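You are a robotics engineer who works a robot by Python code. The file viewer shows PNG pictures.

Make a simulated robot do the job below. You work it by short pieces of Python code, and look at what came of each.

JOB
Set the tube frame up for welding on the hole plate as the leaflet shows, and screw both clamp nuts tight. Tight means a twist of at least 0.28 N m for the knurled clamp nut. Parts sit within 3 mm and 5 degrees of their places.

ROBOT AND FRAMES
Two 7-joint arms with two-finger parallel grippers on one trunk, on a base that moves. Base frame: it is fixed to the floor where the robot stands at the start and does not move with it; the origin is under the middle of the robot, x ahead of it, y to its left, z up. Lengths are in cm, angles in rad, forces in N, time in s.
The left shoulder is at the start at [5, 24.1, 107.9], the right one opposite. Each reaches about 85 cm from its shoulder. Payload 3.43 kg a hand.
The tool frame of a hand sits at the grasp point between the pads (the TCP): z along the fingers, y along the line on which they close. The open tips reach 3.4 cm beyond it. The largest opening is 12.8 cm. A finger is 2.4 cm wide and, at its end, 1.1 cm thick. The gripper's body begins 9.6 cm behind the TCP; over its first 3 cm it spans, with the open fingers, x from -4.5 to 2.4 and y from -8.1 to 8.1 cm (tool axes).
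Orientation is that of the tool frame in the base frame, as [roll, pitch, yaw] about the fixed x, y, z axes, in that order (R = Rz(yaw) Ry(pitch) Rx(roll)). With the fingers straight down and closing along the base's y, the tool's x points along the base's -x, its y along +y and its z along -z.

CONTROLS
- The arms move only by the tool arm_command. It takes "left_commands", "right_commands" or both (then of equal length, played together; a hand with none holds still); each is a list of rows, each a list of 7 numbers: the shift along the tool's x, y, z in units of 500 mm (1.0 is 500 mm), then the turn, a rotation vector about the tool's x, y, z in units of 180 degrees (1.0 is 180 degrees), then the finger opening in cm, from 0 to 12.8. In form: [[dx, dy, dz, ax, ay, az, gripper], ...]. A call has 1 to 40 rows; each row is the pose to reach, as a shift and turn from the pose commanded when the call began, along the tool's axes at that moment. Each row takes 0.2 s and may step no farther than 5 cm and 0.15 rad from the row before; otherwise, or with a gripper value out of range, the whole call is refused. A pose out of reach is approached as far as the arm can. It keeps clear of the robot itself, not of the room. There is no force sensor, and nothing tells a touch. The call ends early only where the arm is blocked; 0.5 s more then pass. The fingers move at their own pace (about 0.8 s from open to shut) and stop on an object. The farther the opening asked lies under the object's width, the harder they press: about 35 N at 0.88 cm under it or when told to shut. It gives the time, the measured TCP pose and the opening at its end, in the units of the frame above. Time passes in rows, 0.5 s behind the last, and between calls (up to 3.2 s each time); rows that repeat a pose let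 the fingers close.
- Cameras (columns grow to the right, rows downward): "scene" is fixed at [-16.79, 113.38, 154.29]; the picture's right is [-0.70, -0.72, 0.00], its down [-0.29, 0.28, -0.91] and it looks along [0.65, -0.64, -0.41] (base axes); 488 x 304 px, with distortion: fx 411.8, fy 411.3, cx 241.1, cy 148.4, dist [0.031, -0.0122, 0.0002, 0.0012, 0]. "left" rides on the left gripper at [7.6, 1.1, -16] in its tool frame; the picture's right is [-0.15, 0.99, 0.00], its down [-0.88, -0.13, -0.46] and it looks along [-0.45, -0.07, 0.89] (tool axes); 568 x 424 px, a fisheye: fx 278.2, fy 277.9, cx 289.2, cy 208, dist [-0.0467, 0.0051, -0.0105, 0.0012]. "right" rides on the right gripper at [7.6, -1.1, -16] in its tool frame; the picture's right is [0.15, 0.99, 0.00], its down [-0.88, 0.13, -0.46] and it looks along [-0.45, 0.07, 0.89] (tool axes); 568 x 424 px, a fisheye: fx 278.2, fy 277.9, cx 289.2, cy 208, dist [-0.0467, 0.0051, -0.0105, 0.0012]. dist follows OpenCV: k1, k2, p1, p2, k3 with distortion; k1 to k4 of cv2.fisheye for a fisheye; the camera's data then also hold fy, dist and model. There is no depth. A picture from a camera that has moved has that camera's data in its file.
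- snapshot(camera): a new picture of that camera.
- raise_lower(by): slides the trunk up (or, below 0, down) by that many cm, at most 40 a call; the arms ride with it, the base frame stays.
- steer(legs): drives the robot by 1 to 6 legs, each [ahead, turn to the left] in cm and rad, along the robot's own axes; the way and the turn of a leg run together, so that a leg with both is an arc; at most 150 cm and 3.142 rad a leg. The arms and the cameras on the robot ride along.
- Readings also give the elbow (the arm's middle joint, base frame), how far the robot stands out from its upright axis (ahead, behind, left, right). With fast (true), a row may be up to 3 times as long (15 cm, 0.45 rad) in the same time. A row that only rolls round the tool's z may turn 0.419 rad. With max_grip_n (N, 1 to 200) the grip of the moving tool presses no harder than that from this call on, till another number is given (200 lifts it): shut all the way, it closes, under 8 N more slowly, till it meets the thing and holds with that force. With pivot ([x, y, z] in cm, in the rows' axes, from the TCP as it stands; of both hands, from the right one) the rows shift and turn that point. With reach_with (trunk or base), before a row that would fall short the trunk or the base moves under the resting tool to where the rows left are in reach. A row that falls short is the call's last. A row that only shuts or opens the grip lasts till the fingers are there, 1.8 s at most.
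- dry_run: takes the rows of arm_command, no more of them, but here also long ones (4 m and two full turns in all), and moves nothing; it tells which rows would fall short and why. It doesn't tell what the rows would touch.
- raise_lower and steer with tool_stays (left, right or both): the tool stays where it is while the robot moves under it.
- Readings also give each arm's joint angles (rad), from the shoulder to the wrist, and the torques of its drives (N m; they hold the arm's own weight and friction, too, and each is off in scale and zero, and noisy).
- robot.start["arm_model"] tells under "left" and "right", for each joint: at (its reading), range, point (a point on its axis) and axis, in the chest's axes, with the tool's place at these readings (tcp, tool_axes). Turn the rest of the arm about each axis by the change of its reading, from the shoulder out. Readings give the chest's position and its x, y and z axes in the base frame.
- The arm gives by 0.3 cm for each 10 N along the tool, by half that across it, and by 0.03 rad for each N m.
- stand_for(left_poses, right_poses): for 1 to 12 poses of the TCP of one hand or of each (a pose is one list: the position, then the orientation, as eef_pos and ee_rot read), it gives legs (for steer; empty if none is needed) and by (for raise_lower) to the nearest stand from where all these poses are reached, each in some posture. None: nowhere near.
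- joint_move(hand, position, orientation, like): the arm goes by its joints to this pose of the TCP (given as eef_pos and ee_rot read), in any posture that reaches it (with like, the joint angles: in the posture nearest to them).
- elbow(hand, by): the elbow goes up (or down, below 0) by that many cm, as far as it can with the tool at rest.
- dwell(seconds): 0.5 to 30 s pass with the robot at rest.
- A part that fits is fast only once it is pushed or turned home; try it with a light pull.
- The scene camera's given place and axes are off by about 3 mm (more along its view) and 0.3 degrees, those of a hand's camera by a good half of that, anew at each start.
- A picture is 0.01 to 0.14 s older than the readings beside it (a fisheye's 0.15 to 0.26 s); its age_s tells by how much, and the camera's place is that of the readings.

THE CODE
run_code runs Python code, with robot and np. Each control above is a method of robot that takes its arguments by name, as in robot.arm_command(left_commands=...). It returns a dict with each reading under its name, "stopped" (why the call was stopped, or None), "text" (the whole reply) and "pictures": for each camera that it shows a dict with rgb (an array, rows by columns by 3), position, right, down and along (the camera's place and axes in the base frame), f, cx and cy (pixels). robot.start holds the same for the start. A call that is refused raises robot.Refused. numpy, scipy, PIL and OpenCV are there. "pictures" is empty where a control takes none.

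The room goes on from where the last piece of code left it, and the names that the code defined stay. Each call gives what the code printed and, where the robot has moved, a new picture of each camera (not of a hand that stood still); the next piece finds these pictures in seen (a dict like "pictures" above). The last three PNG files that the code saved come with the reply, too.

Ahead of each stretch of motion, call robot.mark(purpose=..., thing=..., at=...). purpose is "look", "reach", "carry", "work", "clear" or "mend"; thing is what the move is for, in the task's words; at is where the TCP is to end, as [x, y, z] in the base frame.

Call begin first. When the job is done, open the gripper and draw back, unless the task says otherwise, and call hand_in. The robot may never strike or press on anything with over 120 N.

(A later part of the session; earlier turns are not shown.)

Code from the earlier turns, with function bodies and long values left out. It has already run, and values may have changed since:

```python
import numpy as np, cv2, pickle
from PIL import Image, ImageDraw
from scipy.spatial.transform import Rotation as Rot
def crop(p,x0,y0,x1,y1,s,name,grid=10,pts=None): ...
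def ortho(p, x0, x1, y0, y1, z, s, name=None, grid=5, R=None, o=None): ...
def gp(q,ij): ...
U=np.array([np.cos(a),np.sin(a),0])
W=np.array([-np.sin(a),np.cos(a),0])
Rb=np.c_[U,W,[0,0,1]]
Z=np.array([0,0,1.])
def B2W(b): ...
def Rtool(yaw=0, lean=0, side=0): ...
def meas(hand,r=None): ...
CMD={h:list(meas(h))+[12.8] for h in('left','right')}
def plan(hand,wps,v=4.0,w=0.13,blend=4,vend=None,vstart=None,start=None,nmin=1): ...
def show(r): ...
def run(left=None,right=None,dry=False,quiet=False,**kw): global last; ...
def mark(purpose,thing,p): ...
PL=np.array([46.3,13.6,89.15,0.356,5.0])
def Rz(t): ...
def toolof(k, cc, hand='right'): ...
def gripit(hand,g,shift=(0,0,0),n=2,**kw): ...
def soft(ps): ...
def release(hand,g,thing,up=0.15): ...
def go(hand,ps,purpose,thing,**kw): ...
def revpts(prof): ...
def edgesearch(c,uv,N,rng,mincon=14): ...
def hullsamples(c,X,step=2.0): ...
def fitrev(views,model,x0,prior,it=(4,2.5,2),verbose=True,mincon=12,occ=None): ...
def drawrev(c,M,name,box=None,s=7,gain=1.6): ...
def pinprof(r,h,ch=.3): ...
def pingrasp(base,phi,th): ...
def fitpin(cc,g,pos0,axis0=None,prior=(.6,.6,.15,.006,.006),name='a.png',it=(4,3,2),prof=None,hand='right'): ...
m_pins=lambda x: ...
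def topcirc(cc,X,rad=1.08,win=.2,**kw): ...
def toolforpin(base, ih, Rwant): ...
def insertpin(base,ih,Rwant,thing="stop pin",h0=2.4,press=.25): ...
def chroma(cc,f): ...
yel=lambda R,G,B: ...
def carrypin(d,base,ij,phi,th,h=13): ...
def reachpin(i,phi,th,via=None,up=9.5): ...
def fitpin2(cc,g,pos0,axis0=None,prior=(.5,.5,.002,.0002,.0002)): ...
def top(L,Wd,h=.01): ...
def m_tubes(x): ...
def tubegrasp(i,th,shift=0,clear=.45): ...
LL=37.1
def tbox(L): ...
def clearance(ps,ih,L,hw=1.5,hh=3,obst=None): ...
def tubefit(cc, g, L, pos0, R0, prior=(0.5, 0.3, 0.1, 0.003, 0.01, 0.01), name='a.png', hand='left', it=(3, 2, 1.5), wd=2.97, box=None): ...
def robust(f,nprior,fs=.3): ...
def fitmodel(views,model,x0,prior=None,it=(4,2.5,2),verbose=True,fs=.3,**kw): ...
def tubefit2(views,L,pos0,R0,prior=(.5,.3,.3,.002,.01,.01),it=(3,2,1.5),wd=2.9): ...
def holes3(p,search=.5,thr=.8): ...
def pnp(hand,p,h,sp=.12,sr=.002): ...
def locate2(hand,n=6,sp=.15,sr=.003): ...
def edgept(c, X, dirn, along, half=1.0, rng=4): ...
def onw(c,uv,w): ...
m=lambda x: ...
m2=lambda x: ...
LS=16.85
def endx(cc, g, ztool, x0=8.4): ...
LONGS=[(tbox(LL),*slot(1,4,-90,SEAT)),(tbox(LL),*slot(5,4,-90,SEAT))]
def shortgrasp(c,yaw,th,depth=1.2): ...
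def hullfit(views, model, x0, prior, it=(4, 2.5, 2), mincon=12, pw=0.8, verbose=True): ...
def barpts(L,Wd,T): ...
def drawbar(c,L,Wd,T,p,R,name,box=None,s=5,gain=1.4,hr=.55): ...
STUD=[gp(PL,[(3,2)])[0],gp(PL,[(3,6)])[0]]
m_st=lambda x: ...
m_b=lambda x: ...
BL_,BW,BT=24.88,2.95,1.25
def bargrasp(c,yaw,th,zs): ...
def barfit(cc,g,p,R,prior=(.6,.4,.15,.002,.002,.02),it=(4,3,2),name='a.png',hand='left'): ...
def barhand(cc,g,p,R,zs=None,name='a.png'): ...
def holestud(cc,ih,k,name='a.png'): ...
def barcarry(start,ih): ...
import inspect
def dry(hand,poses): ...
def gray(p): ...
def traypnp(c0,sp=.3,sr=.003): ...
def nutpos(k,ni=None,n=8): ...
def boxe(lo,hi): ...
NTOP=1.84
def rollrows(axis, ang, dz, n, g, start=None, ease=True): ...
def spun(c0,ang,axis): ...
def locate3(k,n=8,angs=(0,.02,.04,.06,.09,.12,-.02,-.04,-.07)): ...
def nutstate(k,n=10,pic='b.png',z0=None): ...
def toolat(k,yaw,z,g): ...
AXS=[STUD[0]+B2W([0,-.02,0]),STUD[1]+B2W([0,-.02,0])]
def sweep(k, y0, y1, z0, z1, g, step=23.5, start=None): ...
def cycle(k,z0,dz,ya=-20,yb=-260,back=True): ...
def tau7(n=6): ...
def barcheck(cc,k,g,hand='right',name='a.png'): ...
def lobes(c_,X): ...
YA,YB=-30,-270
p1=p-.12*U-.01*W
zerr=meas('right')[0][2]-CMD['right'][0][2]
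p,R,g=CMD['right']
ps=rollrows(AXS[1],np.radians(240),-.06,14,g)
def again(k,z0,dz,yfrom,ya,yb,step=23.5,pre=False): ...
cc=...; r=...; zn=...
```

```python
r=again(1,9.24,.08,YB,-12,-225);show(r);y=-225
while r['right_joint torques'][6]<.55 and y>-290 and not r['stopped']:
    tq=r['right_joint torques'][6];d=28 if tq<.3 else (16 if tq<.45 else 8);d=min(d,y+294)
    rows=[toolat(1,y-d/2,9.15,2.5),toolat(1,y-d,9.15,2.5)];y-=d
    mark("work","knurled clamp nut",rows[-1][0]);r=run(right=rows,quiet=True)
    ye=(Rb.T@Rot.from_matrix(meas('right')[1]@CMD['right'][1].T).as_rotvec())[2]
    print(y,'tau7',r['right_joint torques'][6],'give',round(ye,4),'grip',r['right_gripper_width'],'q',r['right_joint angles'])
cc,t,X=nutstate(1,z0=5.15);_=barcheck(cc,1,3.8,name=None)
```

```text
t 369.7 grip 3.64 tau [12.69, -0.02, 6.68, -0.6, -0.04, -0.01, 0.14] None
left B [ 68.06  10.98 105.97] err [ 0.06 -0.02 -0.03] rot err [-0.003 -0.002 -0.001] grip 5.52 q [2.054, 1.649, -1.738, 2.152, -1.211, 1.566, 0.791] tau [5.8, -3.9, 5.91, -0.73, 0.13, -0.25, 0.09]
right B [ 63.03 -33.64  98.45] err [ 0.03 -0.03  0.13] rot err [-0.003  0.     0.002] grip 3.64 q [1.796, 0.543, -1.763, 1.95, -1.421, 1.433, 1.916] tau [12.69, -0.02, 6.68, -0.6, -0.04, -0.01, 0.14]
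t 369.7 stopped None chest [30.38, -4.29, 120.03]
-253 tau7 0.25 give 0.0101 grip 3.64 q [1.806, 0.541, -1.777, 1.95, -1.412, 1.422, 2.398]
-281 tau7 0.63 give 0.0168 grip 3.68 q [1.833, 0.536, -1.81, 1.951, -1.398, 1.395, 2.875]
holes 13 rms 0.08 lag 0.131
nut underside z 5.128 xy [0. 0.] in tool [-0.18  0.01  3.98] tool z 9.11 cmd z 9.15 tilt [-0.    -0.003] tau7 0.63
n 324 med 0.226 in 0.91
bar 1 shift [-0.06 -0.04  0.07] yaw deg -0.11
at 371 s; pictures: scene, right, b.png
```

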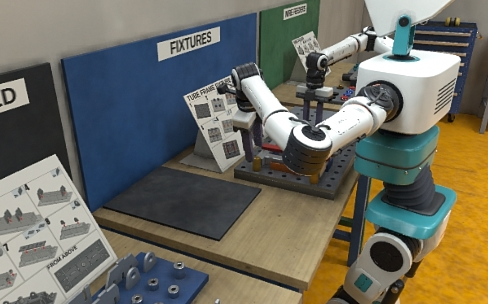

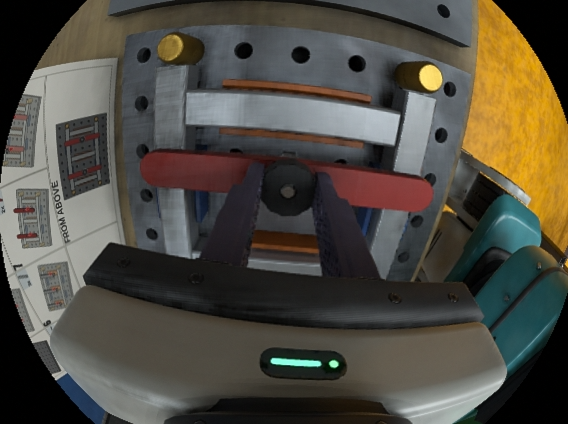

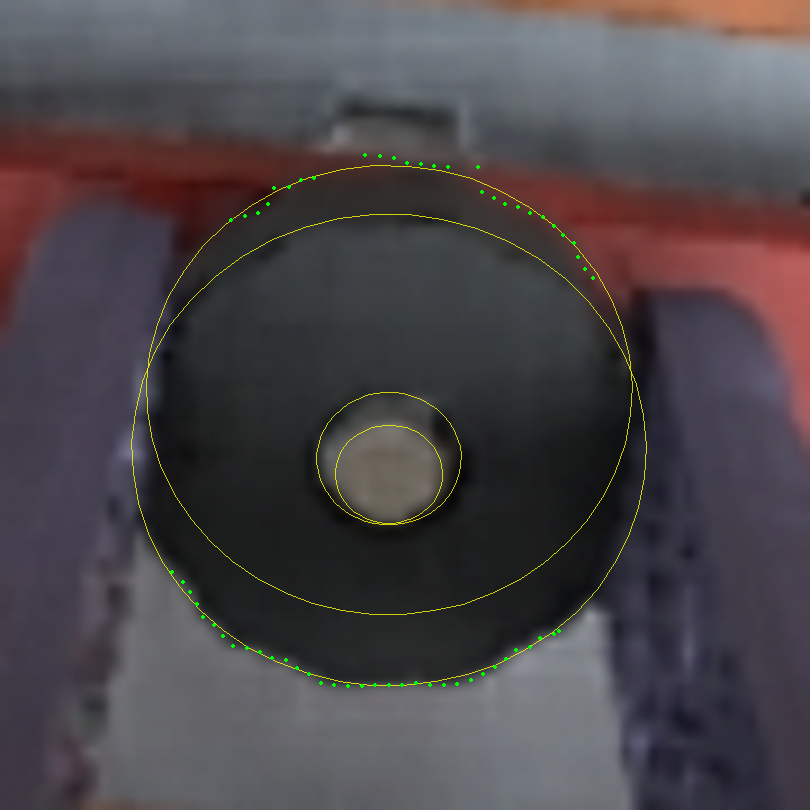

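```python
release('right',5.6,"knurled clamp nut",up=0.0)
p,R,g=CMD['right'];pk=B2W([57,-27,0])+113*Z
ps=soft(plan('right',[(p+6*Z,Rtool(-272),6,3),(pk,Rtool(-185,-6),7)],v=3.5,w=.145))
r=go('right',ps,"clear","knurled clamp nut")
cF=locate2('right',16);Image.fromarray(np.clip(cF['rgb']*1.3,0,255).astype(np.uint8)).resize((1420,1060),Image.BICUBIC).save('a.png')
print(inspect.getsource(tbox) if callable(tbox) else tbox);print(LONGS)
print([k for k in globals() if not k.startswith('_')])
```

```text
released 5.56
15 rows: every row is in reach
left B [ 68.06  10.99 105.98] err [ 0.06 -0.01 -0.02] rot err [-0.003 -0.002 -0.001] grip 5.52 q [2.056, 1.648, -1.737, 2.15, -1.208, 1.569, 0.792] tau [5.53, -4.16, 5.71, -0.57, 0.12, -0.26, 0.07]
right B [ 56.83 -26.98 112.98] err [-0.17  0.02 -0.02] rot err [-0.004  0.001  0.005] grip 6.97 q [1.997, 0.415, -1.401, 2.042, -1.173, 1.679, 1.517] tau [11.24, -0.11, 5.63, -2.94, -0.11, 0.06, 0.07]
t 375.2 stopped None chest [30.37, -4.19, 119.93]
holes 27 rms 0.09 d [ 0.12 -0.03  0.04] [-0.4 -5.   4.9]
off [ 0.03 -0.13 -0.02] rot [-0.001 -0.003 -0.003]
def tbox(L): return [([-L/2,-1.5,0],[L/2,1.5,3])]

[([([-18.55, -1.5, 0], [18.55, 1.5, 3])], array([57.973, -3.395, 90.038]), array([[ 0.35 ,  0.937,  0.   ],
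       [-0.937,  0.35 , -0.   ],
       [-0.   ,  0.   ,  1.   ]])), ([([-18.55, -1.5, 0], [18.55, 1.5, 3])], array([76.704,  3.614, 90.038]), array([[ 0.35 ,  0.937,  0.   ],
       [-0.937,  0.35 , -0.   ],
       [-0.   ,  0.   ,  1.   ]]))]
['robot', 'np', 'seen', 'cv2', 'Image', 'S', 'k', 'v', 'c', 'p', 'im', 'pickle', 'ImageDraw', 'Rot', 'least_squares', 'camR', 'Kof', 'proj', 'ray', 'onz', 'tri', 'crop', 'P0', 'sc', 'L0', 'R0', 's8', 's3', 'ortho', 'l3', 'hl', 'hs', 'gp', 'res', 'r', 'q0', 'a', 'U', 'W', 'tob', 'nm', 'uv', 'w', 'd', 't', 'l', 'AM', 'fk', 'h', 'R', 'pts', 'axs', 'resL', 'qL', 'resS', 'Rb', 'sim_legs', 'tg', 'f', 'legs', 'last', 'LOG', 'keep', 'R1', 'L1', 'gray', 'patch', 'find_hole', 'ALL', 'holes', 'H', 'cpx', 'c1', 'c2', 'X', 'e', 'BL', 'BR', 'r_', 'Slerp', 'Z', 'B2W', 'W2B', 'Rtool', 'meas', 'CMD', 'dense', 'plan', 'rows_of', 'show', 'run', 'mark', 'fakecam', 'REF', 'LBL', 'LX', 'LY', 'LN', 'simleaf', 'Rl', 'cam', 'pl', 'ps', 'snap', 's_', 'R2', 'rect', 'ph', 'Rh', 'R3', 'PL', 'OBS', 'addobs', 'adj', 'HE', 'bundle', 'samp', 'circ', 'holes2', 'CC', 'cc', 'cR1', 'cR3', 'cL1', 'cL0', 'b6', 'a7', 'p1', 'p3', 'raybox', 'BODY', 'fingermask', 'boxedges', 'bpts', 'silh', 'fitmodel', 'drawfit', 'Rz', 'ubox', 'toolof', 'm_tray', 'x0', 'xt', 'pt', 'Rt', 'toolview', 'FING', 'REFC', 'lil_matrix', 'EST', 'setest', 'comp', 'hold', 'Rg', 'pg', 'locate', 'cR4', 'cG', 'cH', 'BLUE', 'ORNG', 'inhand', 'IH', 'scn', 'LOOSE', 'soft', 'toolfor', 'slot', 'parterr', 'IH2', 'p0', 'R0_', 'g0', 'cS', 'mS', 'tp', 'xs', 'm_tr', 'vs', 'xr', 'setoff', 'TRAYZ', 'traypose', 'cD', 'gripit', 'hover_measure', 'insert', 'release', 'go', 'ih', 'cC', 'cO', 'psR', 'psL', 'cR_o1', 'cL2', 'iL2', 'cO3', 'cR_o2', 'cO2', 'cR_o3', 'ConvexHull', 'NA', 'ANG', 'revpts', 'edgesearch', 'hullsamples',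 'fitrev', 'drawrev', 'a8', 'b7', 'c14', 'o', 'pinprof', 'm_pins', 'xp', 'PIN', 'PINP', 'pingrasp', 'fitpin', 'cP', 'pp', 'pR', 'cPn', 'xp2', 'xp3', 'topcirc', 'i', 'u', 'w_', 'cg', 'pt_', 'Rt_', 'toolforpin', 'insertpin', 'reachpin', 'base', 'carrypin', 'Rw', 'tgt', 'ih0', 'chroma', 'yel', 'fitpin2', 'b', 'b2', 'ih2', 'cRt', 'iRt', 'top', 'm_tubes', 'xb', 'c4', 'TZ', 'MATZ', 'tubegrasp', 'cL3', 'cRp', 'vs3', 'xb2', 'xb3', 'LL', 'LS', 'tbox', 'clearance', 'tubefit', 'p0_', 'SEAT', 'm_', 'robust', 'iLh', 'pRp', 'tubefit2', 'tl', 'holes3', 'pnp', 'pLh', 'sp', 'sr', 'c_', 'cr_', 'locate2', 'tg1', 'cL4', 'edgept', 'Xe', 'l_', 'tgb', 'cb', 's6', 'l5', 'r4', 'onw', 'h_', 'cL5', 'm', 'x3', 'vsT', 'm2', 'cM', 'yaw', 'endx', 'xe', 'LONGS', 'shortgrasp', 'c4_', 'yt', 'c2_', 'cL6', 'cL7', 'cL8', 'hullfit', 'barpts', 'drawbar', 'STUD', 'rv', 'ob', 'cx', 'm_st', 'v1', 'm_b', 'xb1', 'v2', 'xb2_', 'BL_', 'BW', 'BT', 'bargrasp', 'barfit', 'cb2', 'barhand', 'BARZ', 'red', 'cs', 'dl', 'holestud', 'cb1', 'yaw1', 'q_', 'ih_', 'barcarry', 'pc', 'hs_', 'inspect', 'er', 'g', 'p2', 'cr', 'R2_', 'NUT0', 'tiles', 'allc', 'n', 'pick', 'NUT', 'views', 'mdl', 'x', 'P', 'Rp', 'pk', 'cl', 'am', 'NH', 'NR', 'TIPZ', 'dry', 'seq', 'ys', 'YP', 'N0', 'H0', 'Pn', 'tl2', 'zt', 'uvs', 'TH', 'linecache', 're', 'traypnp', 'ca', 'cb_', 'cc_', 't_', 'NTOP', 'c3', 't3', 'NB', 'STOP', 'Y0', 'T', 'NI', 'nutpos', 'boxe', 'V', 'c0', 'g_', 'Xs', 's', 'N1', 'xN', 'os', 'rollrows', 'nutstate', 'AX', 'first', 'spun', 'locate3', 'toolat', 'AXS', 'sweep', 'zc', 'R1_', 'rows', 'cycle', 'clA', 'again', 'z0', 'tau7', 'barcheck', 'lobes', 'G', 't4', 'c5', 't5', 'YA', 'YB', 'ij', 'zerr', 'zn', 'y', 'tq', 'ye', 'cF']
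at 375 s; pictures: scene, right, a.png
```

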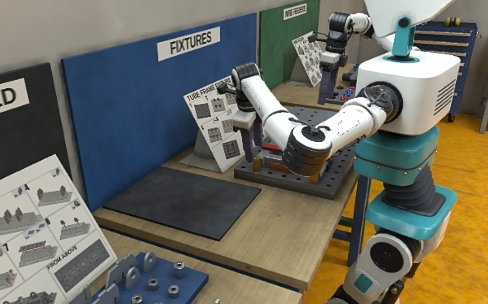

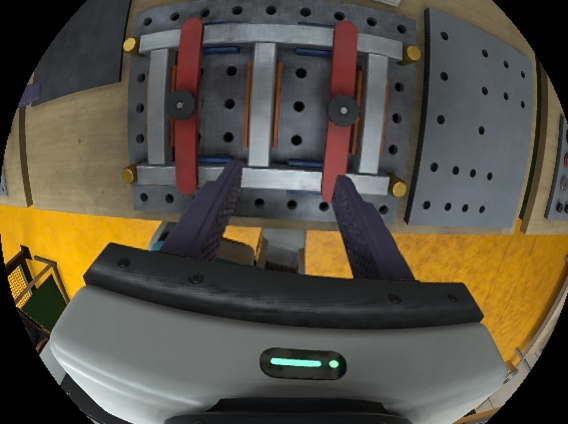

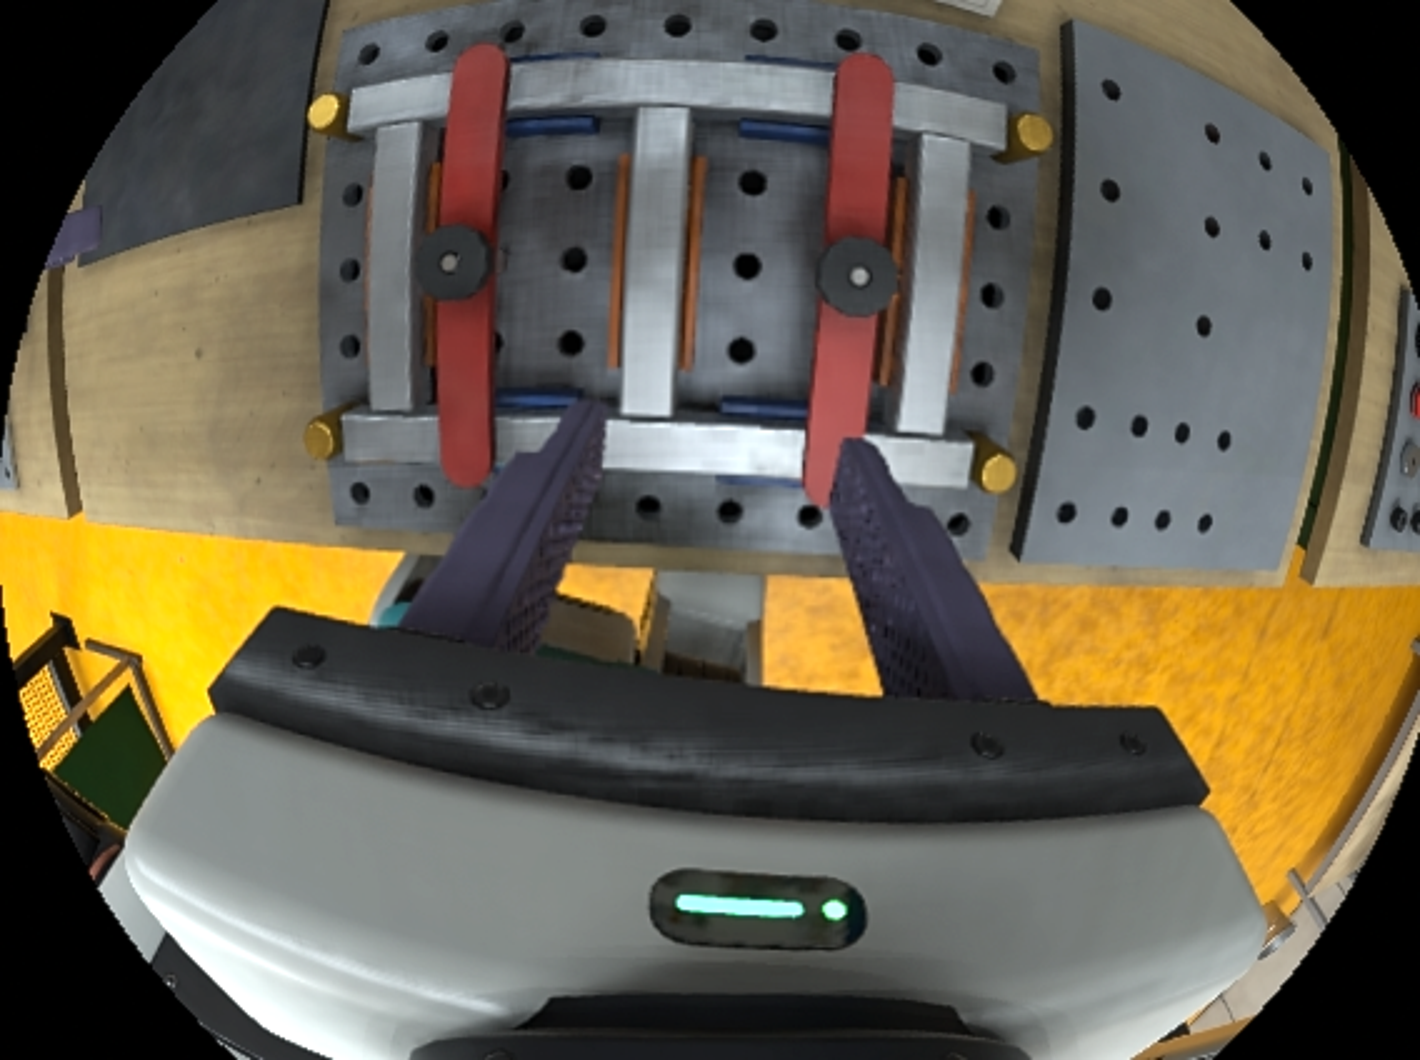

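```python
PC=gp(PL,[(3,4)])[0];Rp_=Rz(PL[3]);s=26
im=ortho(cF,-17,17,-24,24,0,s,None,grid=0,R=Rp_,o=PC+3.88*Z);im=Image.fromarray(np.clip(np.array(im)*1.3,0,255).astype(np.uint8));d=ImageDraw.Draw(im)
def topx(X):
    X=np.atleast_2d(X);o=cF['position'];Y=o+(X-o)*((PC[2]+3.88-o[2])/(X[:,2]-o[2]))[:,None];q=(Y-PC)@Rp_;return [((24-y)*s,(17-x)*s) for x,y,_ in q]
def rect_(cx_,cy_,hx,hy,z): P=np.array([[cx_+a_*hx,cy_+b_*hy,z] for a_,b_ in((1,1),(1,-1),(-1,-1),(-1,1),(1,1))]);d.line(topx(P@Rp_.T+PC),fill=(0,255,0))
for x_ in(-10,10): rect_(x_,0,1.5,LL/2,3.88)
for y_ in(-15,0,15): rect_(0,y_,LS/2,1.5,3.88)
for y_ in(-10,10):
    rect_(0,y_,BL_/2,1.5,5.13);q=topx(revpts([(2,5.13+NTOP)])+PC+Rp_@[0,y_,0]);d.line(q+q[:1],fill=(0,255,0))
for ij in((1,0),(1,8),(5,0),(5,8)):
    q=topx(revpts([(1.3,93.95-PL[2])])+gp(PL,[ij])[0]);d.line(q+q[:1],fill=(0,255,0))
im.save('a.png')
for k in(0,1):
    _=barcheck(cF,k,7,name=None)
    x=hullfit([(cF,toolof(7,cF,'right'),'right')],lambda x:[revpts([(2.01,.57),(2.01,NTOP)])+STUD[k]+[x[1],x[2],x[0]]],[5.13,0,0],[1,.03,.03],it=(3,2),mincon=6,verbose=False);print('nut',k,x.round(2))
cl=locate2('left',12);im=(255*(cl['rgb']/255.)**.7).astype(np.uint8);crop(im,300,0,545,260,5,'b.png',grid=0)
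Image.fromarray(np.clip(cc['rgb'][70:300,0:130]*1.6,0,255).astype(np.uint8)).rotate(-90,expand=True).resize((1150,650),Image.BICUBIC).save('c.png')
```

```text
n 208 med 0.18 in 0.87
bar 0 shift [ 0.04  0.01 -0.06] yaw deg -0.02
nut 0 [ 5.12 -0.01 -0.  ]
n 218 med 0.228 in 0.66
bar 1 shift [-0.04 -0.07 -0.01] yaw deg -0.21
nut 1 [ 5.04 -0.01 -0.01]
holes 7 rms 0.05 d [-0.17  0.02 -0.02] [ 0.2 -0.2 -0.5]
off [ 0.06  0.14 -0.08] rot [-0.005 -0.002  0.   ]
at 375 s; pictures: a.png, b.png, c.png
```

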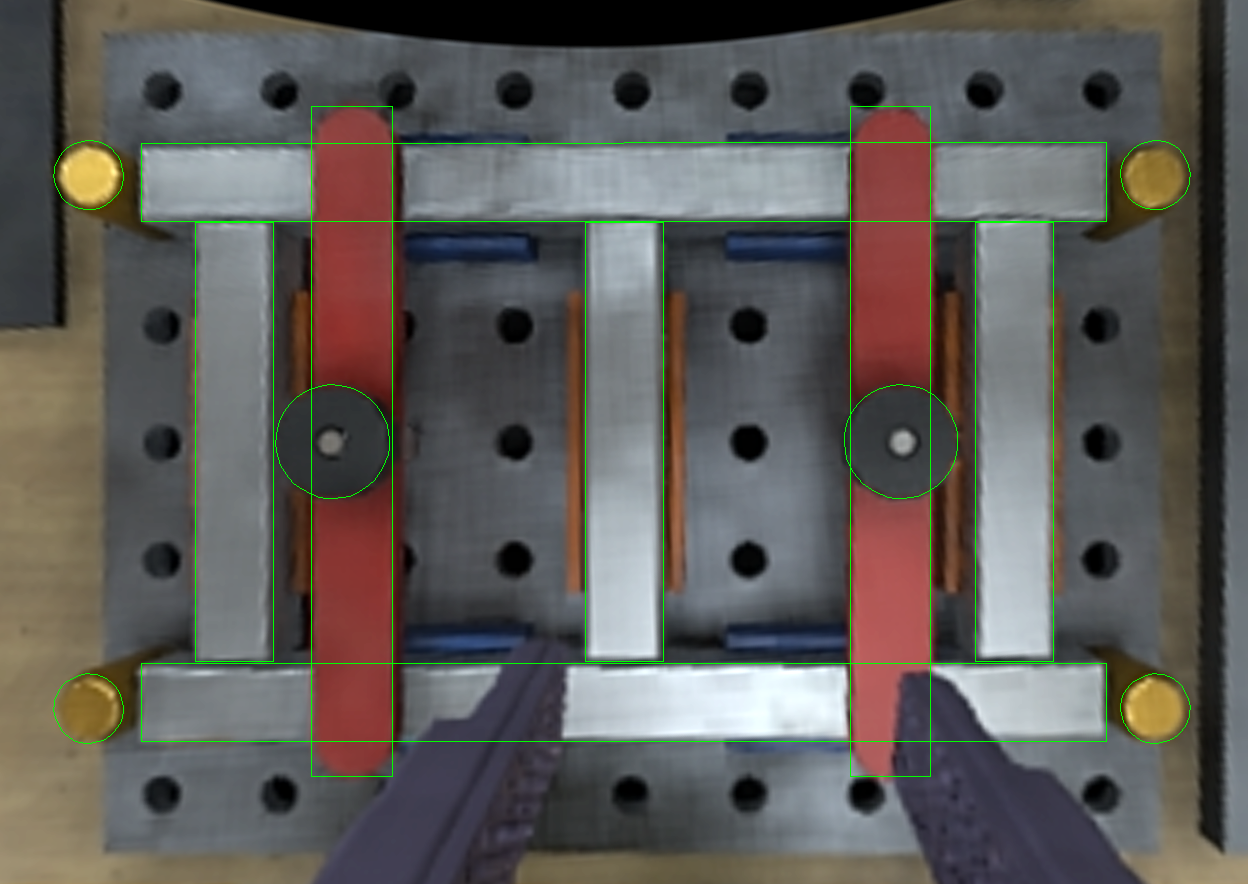

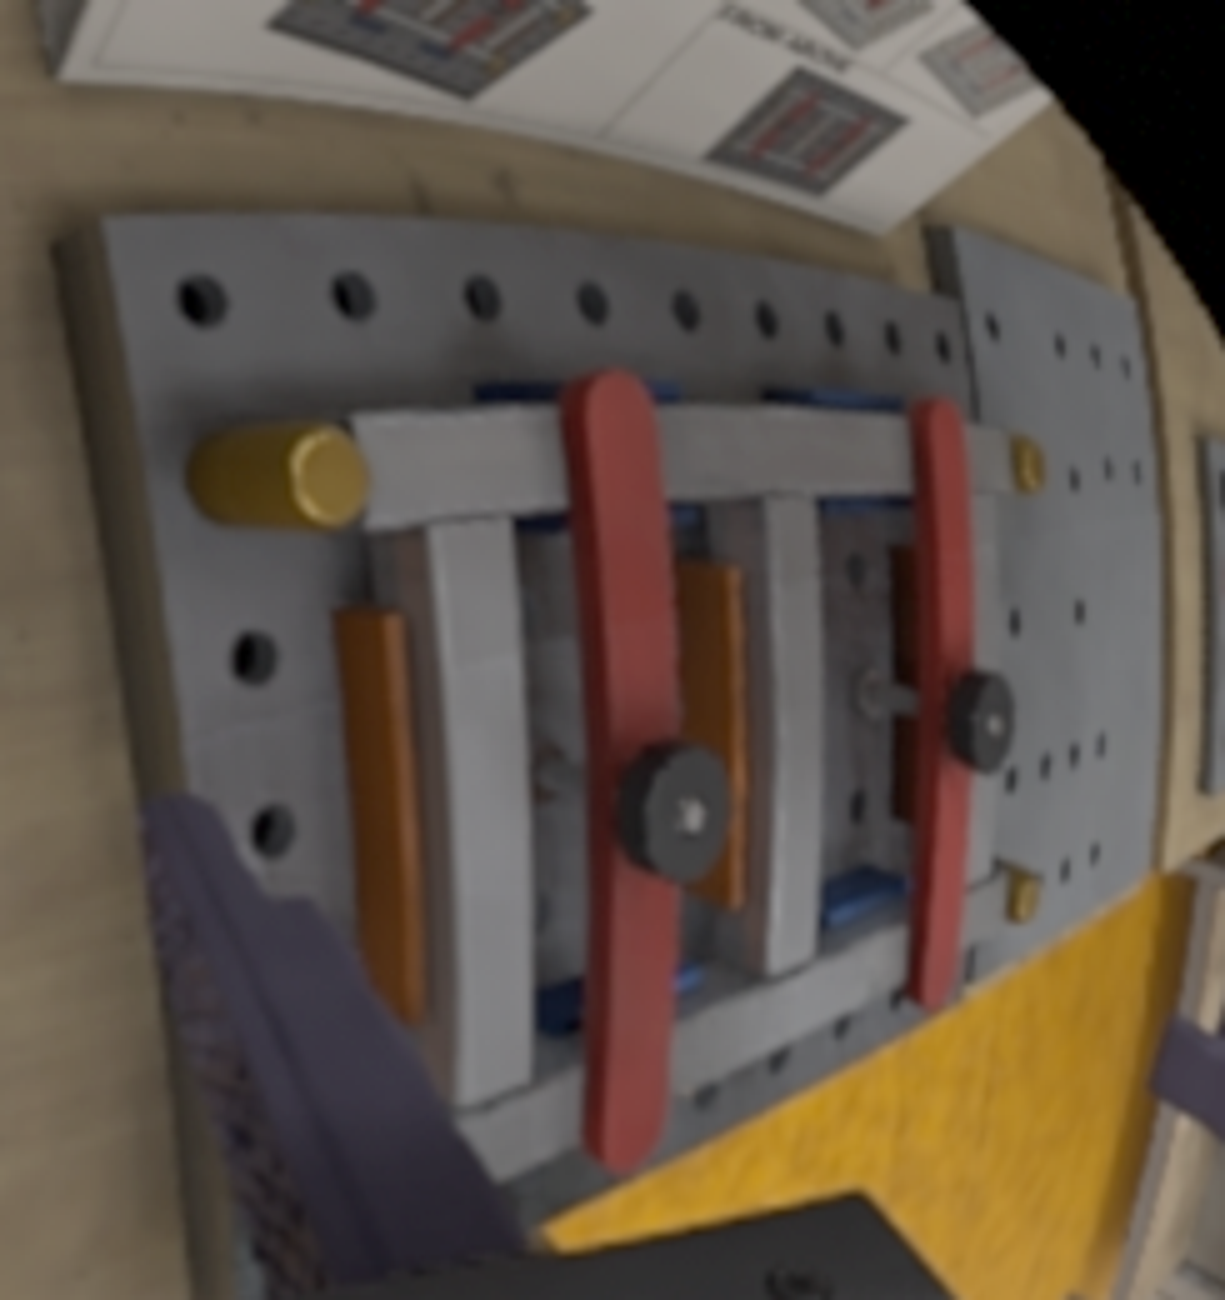

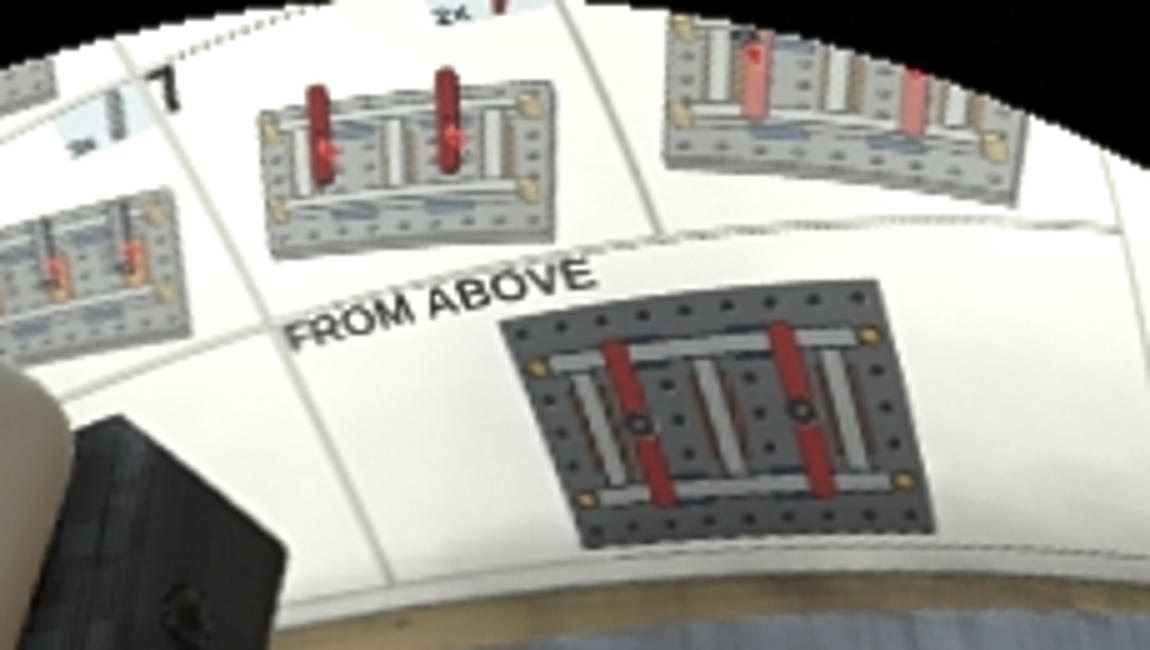

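Request:
hand_in()

```text
Handed in.
```

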